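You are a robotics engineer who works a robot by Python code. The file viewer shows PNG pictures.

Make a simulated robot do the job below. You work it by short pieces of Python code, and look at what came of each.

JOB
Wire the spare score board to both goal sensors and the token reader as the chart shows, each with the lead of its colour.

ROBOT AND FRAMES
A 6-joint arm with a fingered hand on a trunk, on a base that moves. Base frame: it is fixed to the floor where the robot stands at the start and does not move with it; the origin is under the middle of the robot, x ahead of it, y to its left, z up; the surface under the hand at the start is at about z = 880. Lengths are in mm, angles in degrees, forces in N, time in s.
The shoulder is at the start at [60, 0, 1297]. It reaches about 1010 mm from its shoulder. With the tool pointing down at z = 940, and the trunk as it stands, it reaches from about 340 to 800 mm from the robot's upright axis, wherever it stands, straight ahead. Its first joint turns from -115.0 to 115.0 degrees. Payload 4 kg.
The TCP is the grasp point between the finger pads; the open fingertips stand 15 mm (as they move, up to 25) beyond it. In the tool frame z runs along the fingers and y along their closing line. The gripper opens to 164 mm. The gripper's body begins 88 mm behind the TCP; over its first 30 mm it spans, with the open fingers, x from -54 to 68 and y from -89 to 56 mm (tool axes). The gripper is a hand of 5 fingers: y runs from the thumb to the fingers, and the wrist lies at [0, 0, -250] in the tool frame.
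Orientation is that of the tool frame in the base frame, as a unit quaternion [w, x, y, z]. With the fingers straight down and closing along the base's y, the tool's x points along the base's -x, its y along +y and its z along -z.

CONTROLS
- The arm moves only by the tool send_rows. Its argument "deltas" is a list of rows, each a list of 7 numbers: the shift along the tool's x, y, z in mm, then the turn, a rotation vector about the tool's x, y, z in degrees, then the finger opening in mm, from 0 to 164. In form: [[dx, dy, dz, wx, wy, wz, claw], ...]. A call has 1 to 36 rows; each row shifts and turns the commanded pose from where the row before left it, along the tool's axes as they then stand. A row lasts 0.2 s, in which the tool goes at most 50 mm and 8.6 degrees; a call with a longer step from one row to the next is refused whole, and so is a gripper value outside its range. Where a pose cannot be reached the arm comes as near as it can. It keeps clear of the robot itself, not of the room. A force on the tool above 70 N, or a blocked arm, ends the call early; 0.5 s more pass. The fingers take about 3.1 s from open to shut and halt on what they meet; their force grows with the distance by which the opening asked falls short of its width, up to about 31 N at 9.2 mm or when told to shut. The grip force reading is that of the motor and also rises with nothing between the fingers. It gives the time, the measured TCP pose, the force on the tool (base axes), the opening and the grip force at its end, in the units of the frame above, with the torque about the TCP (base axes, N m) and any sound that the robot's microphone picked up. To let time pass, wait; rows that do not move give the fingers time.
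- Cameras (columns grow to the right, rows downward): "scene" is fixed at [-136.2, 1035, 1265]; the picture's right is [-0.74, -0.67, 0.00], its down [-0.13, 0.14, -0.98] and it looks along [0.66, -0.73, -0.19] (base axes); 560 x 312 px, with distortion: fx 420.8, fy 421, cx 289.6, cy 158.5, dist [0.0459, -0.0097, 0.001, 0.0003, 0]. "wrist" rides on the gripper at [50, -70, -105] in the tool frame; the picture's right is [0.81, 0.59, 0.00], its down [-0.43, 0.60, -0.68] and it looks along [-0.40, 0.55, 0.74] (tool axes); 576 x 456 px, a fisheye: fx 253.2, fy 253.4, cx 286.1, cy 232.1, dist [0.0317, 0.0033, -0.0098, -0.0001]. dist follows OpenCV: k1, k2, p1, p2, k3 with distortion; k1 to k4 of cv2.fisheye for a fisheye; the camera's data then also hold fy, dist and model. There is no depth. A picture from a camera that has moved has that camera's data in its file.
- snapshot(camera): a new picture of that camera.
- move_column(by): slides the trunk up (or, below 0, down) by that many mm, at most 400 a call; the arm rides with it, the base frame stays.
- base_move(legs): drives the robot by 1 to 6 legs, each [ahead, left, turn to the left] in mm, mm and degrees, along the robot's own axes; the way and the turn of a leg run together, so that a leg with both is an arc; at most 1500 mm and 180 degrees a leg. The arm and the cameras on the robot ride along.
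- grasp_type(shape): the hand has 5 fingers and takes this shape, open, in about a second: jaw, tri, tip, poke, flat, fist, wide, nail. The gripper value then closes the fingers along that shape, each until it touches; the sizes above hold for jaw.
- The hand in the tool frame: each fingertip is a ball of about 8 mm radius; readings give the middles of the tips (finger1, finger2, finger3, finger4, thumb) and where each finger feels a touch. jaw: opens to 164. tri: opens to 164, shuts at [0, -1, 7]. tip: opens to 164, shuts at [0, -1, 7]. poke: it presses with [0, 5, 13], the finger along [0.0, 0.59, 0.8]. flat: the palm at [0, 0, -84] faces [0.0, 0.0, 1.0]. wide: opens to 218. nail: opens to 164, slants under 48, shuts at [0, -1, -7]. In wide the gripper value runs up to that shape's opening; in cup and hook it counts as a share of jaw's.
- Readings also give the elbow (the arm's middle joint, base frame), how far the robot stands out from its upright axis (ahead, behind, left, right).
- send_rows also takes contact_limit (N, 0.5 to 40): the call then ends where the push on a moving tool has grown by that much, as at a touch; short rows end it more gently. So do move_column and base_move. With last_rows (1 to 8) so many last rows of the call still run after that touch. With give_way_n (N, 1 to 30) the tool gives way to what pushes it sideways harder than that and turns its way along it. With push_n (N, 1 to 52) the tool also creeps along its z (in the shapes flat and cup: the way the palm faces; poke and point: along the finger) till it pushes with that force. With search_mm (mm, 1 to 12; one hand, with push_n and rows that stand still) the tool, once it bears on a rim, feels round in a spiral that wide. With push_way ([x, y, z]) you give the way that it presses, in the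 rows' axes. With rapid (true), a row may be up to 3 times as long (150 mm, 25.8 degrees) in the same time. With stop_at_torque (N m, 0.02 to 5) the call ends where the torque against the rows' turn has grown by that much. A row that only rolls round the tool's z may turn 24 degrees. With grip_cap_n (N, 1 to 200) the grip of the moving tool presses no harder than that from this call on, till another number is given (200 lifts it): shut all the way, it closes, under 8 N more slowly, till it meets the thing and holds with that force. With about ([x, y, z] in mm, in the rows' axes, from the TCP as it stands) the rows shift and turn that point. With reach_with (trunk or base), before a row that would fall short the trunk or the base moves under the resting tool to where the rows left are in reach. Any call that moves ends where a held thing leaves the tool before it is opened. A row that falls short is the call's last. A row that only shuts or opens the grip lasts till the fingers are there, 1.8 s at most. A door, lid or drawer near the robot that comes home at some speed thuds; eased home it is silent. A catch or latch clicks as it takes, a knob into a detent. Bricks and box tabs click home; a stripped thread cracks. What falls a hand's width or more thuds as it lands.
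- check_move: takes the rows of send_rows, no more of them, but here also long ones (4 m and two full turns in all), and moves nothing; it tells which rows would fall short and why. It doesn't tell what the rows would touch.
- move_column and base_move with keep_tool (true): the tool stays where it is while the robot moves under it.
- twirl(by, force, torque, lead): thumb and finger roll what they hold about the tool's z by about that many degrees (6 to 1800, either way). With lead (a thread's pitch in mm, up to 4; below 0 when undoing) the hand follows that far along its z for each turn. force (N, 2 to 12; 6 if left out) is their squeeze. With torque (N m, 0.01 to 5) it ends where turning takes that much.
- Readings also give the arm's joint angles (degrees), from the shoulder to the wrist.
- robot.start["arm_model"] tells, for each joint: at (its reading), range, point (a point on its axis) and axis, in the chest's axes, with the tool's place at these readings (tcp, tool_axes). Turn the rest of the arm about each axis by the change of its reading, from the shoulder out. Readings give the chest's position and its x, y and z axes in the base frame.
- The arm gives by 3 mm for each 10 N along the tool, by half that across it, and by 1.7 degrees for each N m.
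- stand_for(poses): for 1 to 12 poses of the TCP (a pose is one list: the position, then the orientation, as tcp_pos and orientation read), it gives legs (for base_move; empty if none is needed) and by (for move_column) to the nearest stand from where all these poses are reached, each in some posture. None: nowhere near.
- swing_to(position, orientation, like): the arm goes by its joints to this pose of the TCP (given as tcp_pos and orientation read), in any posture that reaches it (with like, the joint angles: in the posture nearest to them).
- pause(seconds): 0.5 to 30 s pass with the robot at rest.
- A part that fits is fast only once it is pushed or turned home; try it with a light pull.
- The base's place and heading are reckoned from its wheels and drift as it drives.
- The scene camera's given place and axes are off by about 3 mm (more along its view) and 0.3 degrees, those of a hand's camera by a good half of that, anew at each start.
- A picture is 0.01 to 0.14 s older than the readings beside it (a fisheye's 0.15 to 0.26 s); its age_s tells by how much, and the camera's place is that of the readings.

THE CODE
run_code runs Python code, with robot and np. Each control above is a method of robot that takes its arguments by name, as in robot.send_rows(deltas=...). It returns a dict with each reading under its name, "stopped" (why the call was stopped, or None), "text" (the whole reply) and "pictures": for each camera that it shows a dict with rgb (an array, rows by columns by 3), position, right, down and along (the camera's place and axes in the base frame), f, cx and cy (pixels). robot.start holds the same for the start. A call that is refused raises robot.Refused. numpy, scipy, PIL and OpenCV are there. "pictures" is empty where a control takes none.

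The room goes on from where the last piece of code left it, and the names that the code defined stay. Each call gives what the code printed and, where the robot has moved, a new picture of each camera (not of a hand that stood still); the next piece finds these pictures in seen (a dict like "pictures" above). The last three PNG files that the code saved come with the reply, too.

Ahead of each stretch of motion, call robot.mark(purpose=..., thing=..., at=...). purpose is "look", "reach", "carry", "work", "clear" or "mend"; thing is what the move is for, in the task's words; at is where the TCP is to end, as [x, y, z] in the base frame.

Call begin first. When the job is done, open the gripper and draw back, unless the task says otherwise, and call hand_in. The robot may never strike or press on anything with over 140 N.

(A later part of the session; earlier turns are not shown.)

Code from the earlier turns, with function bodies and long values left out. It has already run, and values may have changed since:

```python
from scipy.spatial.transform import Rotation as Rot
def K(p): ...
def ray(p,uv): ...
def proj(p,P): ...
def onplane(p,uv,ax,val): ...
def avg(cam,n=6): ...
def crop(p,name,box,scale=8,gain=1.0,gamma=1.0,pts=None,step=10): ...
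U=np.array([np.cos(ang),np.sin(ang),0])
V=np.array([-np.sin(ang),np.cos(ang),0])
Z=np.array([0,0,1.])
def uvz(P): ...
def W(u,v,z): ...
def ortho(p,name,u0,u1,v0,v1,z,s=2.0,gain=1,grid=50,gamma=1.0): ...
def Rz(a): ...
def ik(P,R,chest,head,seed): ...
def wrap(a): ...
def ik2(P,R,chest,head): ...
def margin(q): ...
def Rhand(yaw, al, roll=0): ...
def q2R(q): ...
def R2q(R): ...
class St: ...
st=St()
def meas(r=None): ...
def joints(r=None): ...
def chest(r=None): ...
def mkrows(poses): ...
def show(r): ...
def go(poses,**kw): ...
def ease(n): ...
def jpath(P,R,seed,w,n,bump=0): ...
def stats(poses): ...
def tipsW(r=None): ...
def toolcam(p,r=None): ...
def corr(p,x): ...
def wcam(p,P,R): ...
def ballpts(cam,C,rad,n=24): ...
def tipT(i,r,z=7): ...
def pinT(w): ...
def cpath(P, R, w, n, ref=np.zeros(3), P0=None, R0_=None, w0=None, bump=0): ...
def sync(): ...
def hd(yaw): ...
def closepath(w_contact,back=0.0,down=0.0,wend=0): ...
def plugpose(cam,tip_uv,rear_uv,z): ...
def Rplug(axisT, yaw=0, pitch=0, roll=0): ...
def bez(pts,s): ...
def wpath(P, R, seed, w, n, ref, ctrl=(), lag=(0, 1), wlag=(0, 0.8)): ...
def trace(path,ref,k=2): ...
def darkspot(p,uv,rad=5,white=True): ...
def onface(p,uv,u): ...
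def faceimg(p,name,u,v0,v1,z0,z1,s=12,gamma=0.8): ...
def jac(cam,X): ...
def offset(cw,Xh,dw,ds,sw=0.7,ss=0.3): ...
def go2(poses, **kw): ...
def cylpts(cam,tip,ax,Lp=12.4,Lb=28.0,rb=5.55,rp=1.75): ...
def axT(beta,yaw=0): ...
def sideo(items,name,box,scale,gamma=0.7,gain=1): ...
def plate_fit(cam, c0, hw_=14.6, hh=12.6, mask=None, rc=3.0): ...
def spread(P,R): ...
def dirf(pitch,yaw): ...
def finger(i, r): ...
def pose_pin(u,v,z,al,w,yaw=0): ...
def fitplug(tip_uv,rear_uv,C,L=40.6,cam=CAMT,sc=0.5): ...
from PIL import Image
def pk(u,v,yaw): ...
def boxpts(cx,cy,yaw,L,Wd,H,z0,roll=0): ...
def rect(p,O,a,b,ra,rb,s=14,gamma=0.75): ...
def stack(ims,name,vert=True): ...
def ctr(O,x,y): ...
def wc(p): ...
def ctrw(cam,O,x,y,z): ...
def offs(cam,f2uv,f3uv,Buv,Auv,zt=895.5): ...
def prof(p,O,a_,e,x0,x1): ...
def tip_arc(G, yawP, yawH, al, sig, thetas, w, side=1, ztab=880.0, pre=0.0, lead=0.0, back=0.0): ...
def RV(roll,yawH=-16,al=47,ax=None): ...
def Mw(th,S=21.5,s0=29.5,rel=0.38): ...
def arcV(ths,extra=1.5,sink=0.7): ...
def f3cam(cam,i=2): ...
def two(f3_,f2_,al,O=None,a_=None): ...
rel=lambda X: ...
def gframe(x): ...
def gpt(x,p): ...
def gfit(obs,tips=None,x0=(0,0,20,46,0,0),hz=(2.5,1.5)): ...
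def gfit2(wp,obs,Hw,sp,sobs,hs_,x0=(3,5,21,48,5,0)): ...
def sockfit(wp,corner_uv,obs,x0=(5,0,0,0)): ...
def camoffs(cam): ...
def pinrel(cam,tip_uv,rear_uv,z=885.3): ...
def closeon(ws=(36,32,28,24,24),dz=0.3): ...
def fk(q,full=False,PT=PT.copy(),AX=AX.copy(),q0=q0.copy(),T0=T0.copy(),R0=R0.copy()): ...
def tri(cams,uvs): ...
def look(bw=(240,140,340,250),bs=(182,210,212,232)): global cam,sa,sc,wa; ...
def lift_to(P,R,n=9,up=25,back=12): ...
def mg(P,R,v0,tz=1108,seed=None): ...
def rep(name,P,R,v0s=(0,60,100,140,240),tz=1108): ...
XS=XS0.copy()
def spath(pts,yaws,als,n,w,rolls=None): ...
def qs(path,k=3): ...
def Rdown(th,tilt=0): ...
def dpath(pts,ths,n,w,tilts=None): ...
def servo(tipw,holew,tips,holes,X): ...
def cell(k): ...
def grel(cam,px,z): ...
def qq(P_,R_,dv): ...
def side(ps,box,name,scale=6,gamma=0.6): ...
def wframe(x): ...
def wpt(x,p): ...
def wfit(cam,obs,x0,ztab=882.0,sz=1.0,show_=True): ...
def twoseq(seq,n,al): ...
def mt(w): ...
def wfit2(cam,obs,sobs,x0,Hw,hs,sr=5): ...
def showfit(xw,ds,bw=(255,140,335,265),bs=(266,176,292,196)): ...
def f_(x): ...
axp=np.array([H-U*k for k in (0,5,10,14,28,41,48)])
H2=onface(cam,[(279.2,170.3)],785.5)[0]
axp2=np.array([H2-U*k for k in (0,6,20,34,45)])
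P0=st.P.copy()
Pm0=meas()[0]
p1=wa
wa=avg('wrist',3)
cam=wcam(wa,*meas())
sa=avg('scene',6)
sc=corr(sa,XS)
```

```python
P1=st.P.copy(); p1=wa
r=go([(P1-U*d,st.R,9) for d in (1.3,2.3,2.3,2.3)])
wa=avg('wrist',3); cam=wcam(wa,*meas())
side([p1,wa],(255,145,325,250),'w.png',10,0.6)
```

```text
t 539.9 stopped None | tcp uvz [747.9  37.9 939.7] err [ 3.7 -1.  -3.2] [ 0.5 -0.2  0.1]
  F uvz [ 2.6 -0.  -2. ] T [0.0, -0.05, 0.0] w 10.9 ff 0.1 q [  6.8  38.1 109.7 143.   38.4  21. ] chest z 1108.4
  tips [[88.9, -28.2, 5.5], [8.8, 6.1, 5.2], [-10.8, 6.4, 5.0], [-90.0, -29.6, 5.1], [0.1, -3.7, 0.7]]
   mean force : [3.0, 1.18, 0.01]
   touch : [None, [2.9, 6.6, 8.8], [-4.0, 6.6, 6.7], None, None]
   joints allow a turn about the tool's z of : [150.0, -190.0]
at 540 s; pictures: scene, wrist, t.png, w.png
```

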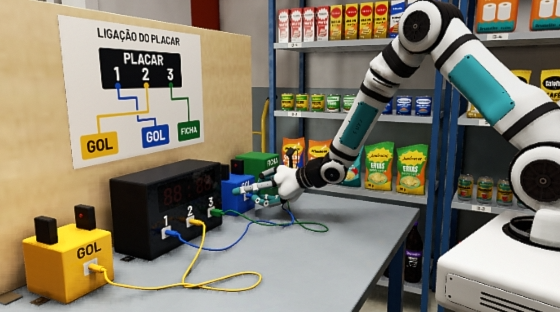

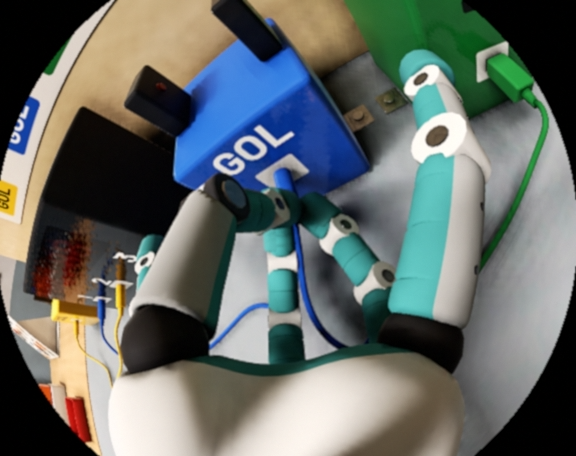

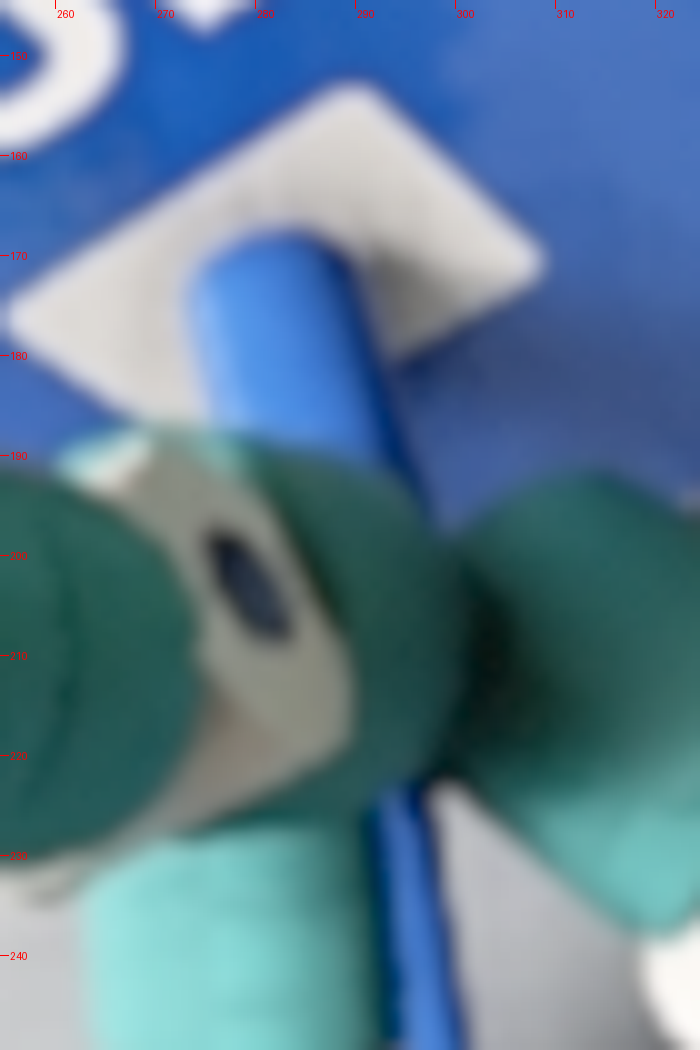

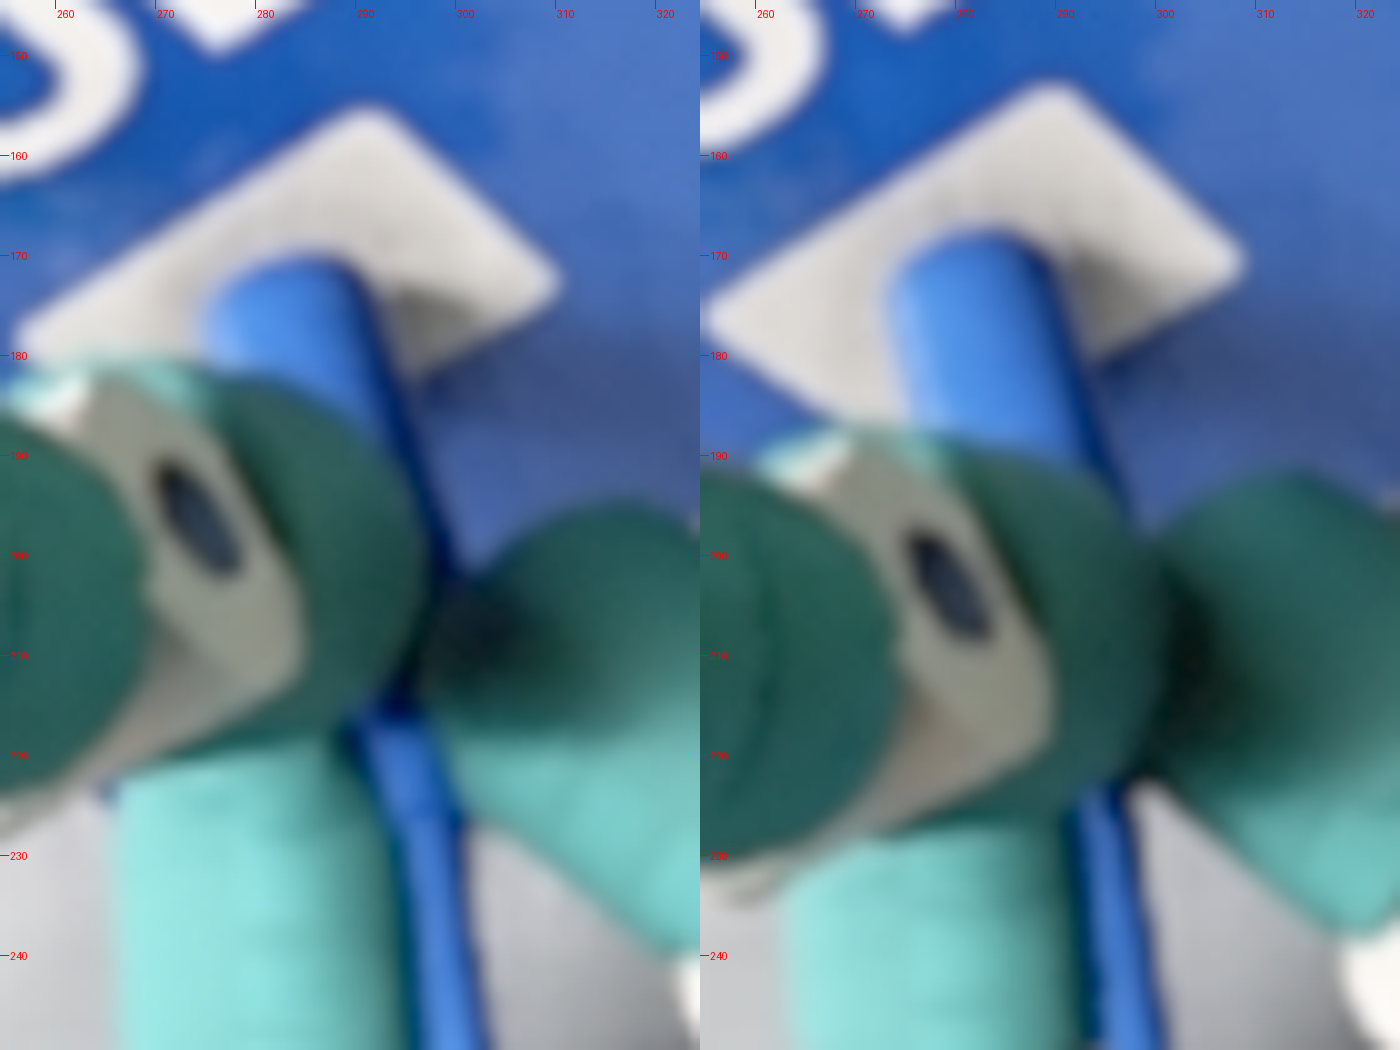

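```python
P1=st.P.copy(); R_=st.R.copy(); p1=wa
path=[(P1+U*du+Z*dz,R_,w_) for du,dz,w_ in [(3.2,0.7,9),(4.6,2.5,16),(4.8,5.5,24),(4.8,8.5,33),(4.8,11,42),(4.8,12,48),(4.8,12,48)]]
robot.mark(purpose='clear',thing='blue lead plug, let go',at=[float(x) for x in path[-1][0]])
r=go(path,grip_cap_n=200)
wa=avg('wrist',4); cam=wcam(wa,*meas())
print([uvz(t).round(1) for t in tipsW()])
crop(wa,'w.png',(245,140,375,330),scale=6,gamma=0.6,step=10)
```

```text
t 541.8 stopped None | tcp uvz [750.9  37.5 951.6] err [ 1.8 -1.3 -3.3] [ 0.5 -0.2  0.1]
  F uvz [ 0.2 -0.4  0.5] T [0.0, 0.01, -0.01] w 48.9 ff 0.0 q [  6.6  37.  109.2 141.9  37.   22.5] chest z 1108.4
  tips [[112.8, -36.9, -11.4], [19.4, 25.6, 6.3], [-18.4, 25.7, 6.5], [-112.3, -36.9, -10.3], [-0.8, -32.1, 5.3]]
   joints allow a turn about the tool's z of : [150.0, -190.0]
[array([757.5, -75.4, 989.1]), array([746.7,  18.3, 925.5]), array([746.1,  56.1, 925.6]), array([754.1, 149.6, 990.4]), array([768.6,  38.5, 978.9])]
at 542 s; pictures: scene, wrist, w.png
```

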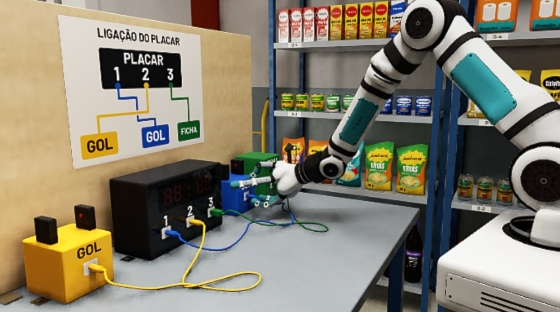

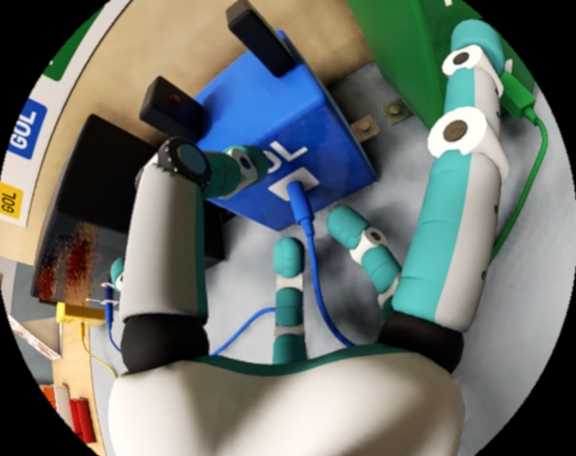

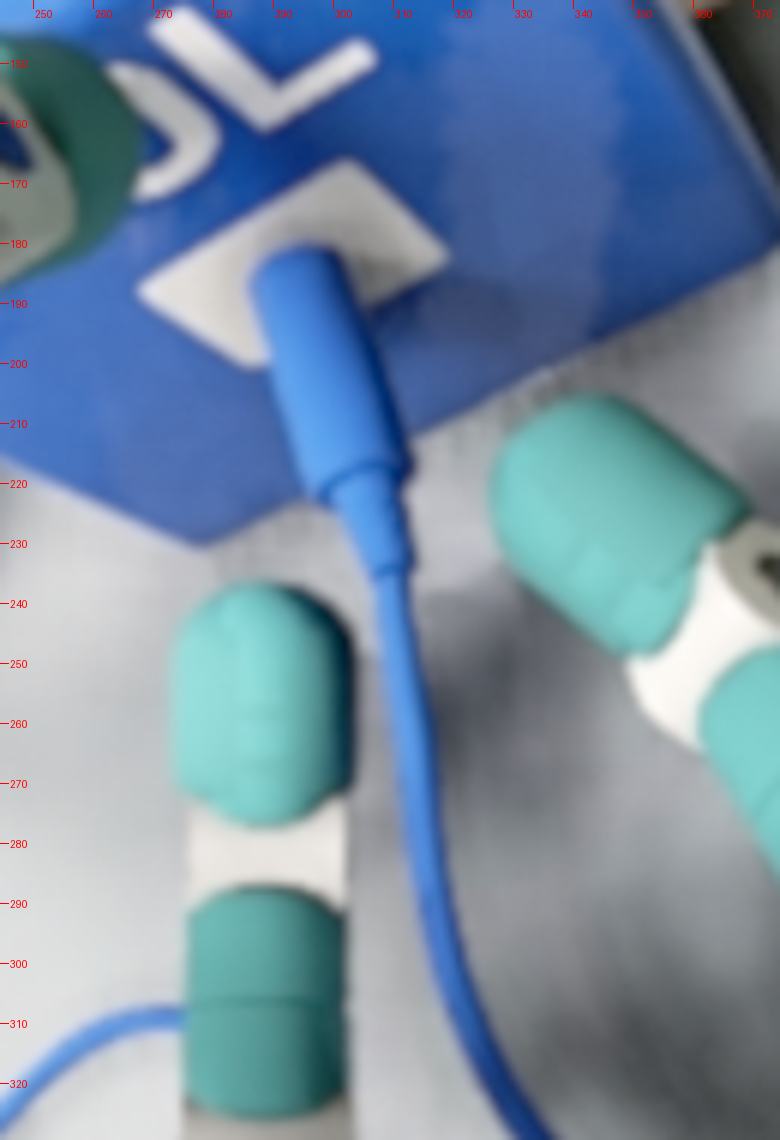

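```python
a=st.P.copy(); Re=Rhand(22,36); Pe=W(610,120,1075); rv=Rot.from_matrix(Re@st.R.T).as_rotvec(); path=[]
for s_ in ease(14):
    k=np.clip((s_-0.2)/0.8,0,1); k=0.5*k+0.5*k*k*(3-2*k)
    path.append((bez([a,a-U*30+Z*55,Pe+U*45-V*55-Z*20,Pe],s_),Rot.from_rotvec(rv*k).as_matrix()@st.R,48+np.clip((s_-0.3)/0.6,0,1)*72))
stats(path); trace(path,pinT(60),1); qs(path,4)
robot.mark(purpose='clear',thing='blue lead',at=[float(x) for x in Pe])
r=go(path)
wa=avg('wrist',8); cam=wcam(wa,*meas()); sa=avg('scene',16); sc=corr(sa,XS)
crop(wa,'w.png',(0,0,576,456),scale=2,gamma=0.75,step=50)
crop(sa,'s.png',(15,10,345,312),scale=4,gamma=0.8,step=50)
```

```text
n 14 max step 20.7 3.6
[742.  39. 926.] dip 24.0 yaw 1.0 roll -0.0 f1 [755. -74. 995.] f4 [751. 152. 995.] 48
[738.  39. 933.] dip 24.0 yaw 1.0 roll -0.0 f1 [ 751.  -74. 1002.] f4 [ 747.  152. 1002.] 48
[730.  40. 944.] dip 24.0 yaw 1.0 roll -0.0 f1 [ 743.  -73. 1013.] f4 [ 740.  153. 1013.] 48
[719.  42. 958.] dip 24.0 yaw 1.0 roll 0.0 f1 [ 733.  -71. 1027.] f4 [ 728.  156. 1027.] 48
[706.  46. 972.] dip 25.0 yaw 3.0 roll 0.0 f1 [ 724.  -66. 1041.] f4 [ 713.  160. 1040.] 49
[692.  51. 985.] dip 27.0 yaw 5.0 roll 0.0 f1 [ 717.  -60. 1054.] f4 [ 695.  165. 1053.] 61
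[677.  57. 998.] dip 28.0 yaw 8.0 roll 0.0 f1 [ 709.  -52. 1067.] f4 [ 676.  172. 1065.] 72
[ 661.   65. 1009.] dip 30.0 yaw 11.0 roll 1.0 f1 [ 701.  -42. 1078.] f4 [ 657.  180. 1076.] 83
[ 646.   74. 1020.] dip 32.0 yaw 14.0 roll 1.0 f1 [ 693.  -30. 1088.] f4 [ 637.  190. 1086.] 95
[ 631.   85. 1029.] dip 33.0 yaw 17.0 roll 0.0 f1 [ 685.  -16. 1096.] f4 [ 618.  200. 1095.] 106
[ 616.   97. 1037.] dip 35.0 yaw 20.0 roll 0.0 f1 [ 677.   -1. 1103.] f4 [ 600.  212. 1103.] 117
[ 606.  107. 1042.] dip 36.0 yaw 21.0 roll 0.0 f1 [ 670.   10. 1108.] f4 [ 588.  221. 1108.] 120
[ 600.  113. 1045.] dip 36.0 yaw 22.0 roll 0.0 f1 [ 666.   17. 1110.] f4 [ 582.  228. 1110.] 120
[ 598.  115. 1046.] dip 36.0 yaw 22.0 roll 0.0 f1 [ 664.   20. 1111.] f4 [ 579.  230. 1111.] 120
[  7.  30. 115. 139.  35.  25.] 25 0.0
[ 10.  17. 120. 107.  34.  48.] 27 0.0
[ 11.   7. 124.  83.  37.  66.] 23 0.0
[ 10.   6. 125.  81.  38.  68.] 22 0.0
least 22
t 545.1 stopped None | tcp uvz [ 610.6  117.9 1071.2] err [ 0.6 -2.1 -3.8] [ 0.3 -0.2  0. ]
  F uvz [ 0.4  0.4 -0.2] T [0.0, 0.01, -0.02] w 115.7 ff 0.1 q [ 10.7   6.4 124.7  81.9  38.1  66.7] chest z 1107.9
  tips [[112.8, -36.9, -11.4], [39.8, 53.6, 8.2], [-40.0, 54.7, 6.4], [-112.3, -36.9, -10.3], [-0.8, -66.7, 7.4]]
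   joints allow a turn about the tool's z of : [100.0, -240.0]
at 545 s; pictures: scene, wrist, w.png, s.png
```

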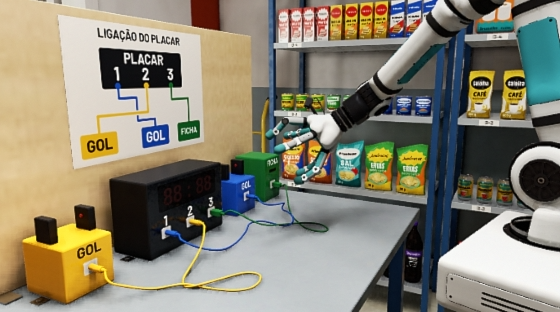

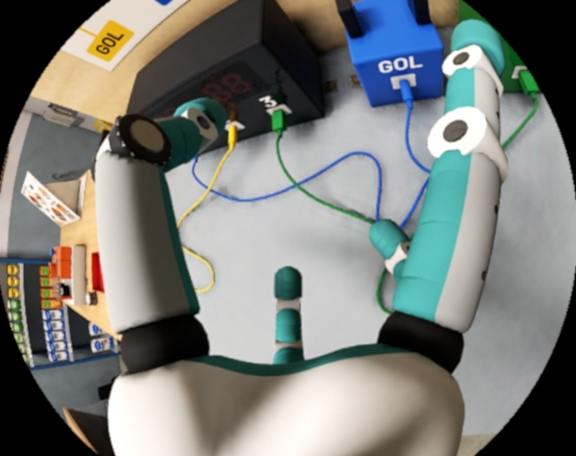

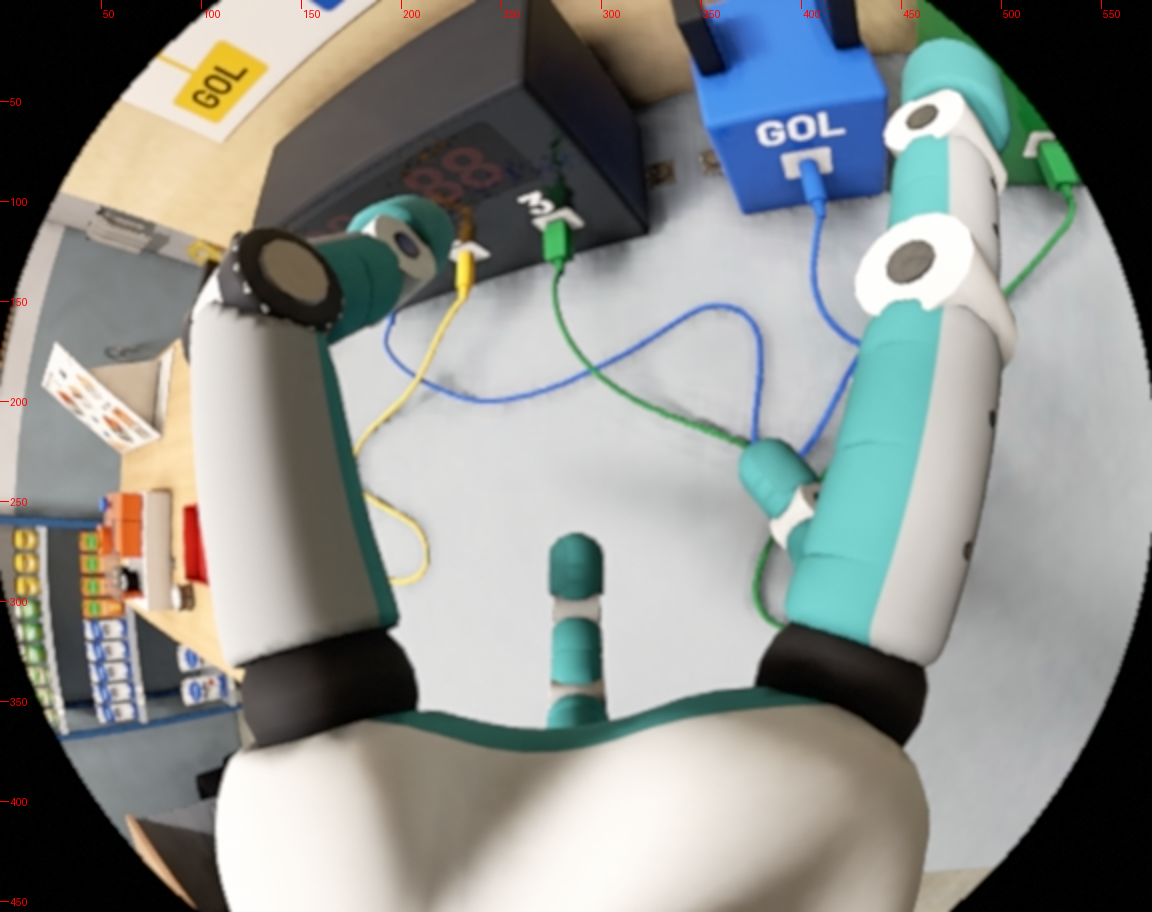

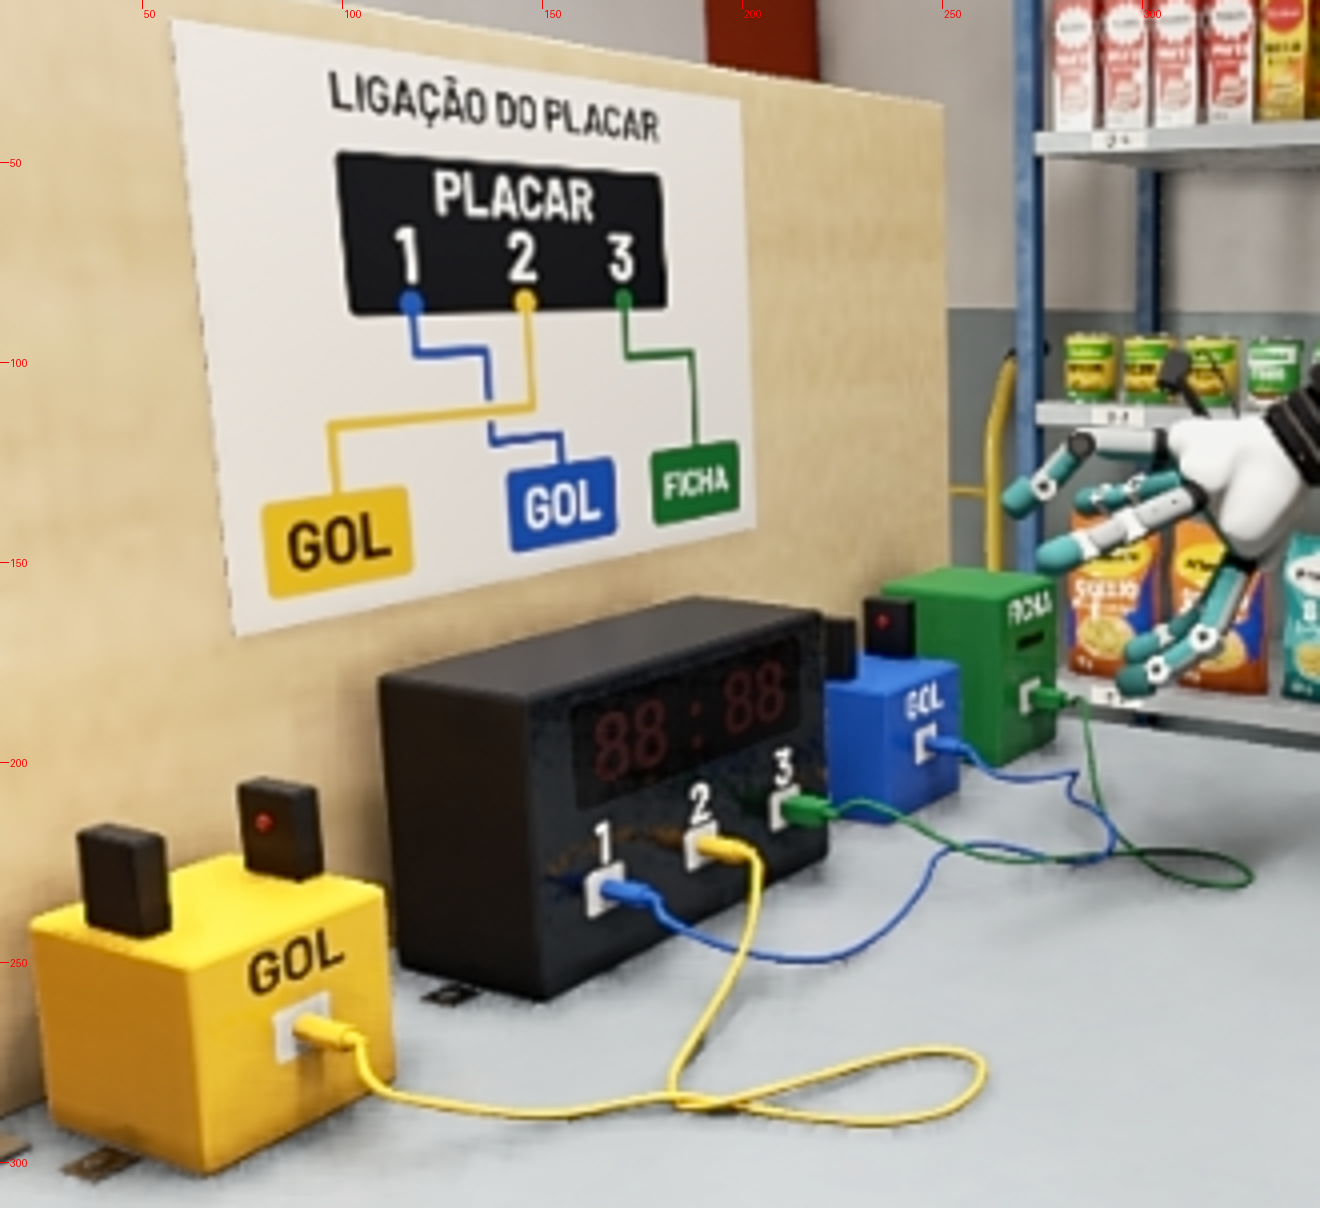

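```python
r=robot.pause(seconds=2); print([l for l in r['text'].split('\n') if 'heard' in l])
wa=avg('wrist',12); sa=avg('scene',24); sc=corr(sa,XS)
tiles=[]
def tile(p,cx_,cy_,hw=15,hh=10,s=16,g=0.7):
    img=np.clip(255*(np.clip(np.asarray(p['rgb'],float),0,255)/255)**g,0,255).astype(np.uint8)
    return Image.fromarray(img).crop((int(cx_-hw),int(cy_-hh),int(cx_+hw),int(cy_+hh))).resize((480,320),Image.BICUBIC)
ts=[tile(sa,*c_) for c_ in [(96,267),(171,232),(194,222),(215,212),(250,196),(276,184)]]+[tile(wa,*c_,hw=27,hh=18) for c_ in [(232,131),(278,117),(404,89)]]
M_=Image.new('RGB',(1440,960))
for i,t in enumerate(ts): M_.paste(t,((i%3)*480,(i//3)*320))
M_.save('a.png')
s0=np.asarray(robot.start['pictures']['scene']['rgb']).astype(np.uint8); s1=np.clip(sa['rgb'],0,255).astype(np.uint8)
Image.fromarray(np.vstack([s0,s1])).resize((1120,1248),Image.BICUBIC).save('s.png')
crop(wa,'w.png',(500,55,550,105),scale=12,gamma=0.7)
```

```text
[]
at 547 s; pictures: scene, wrist, a.png, s.png, w.png
```

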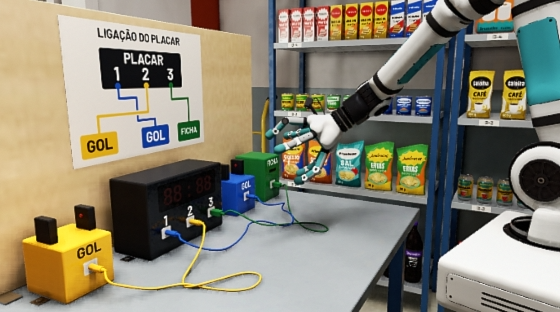

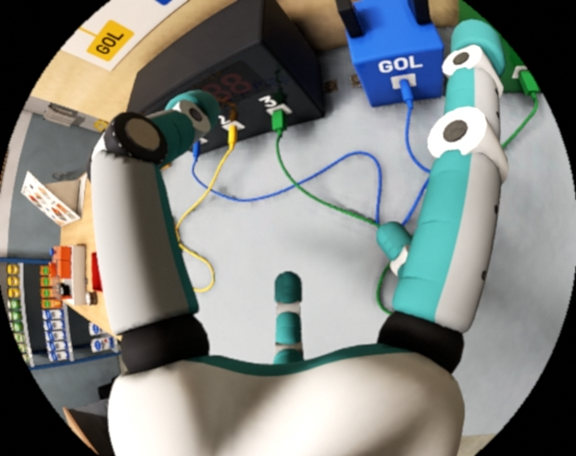

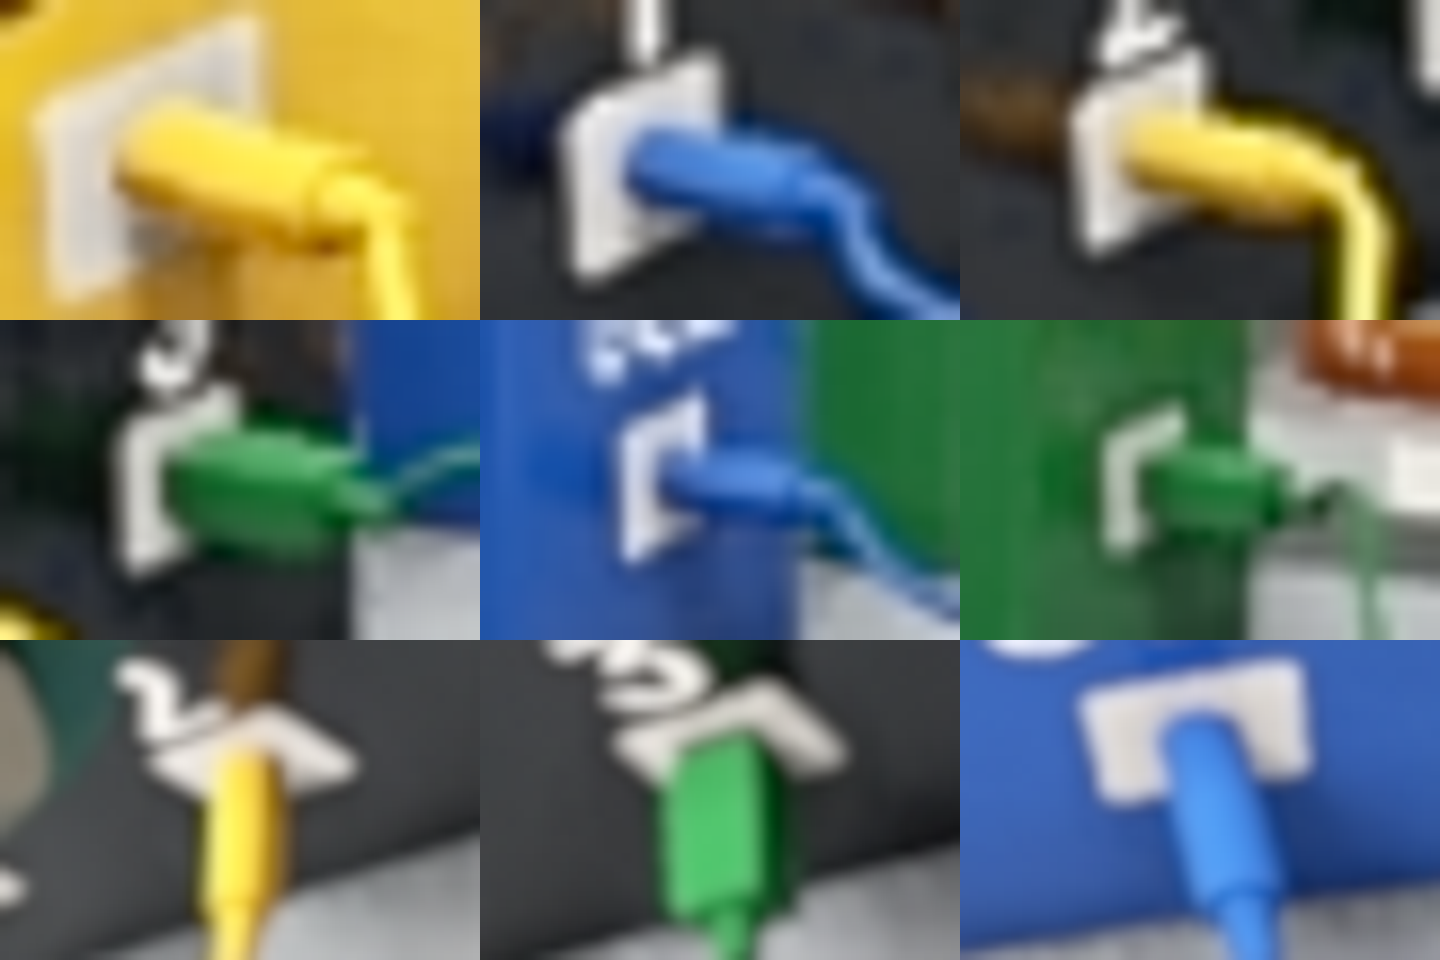

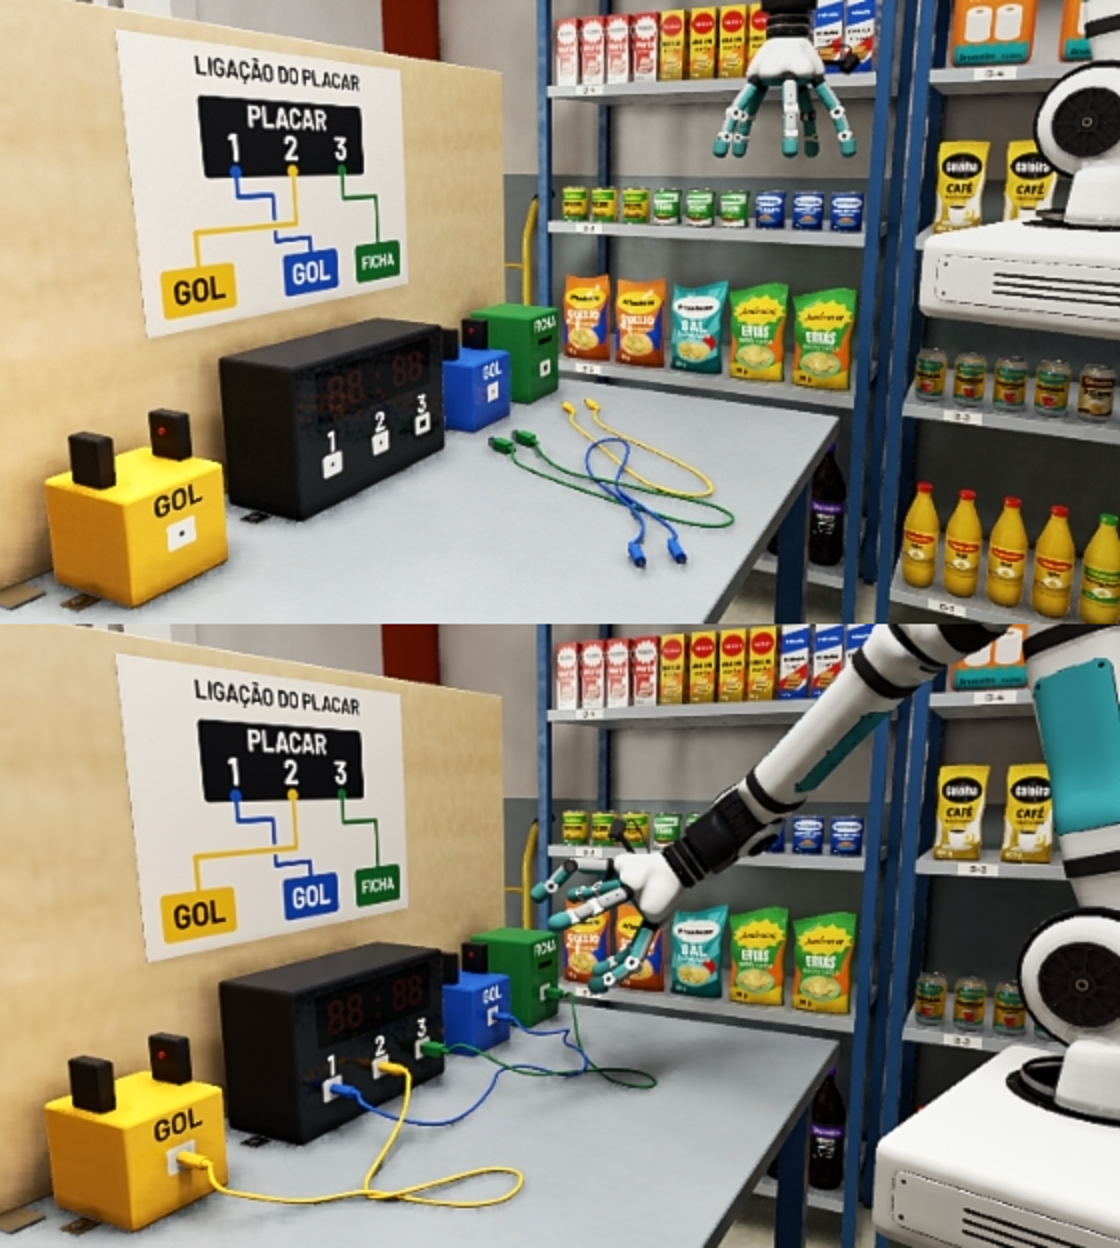

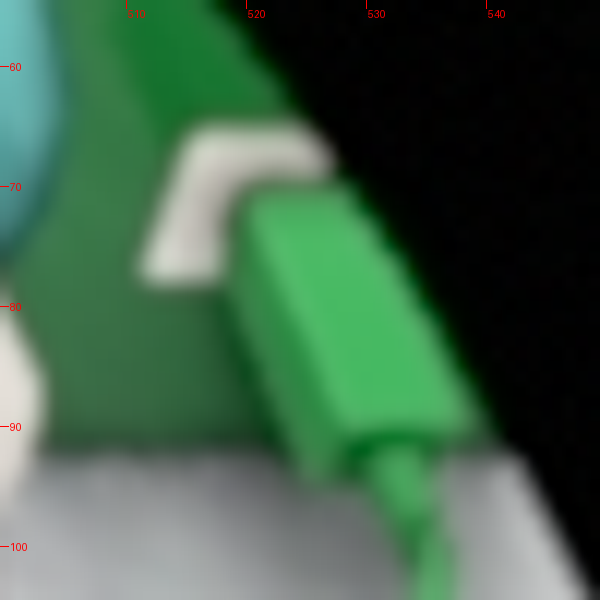

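Request:
hand_in()

```text
Handed in.
```

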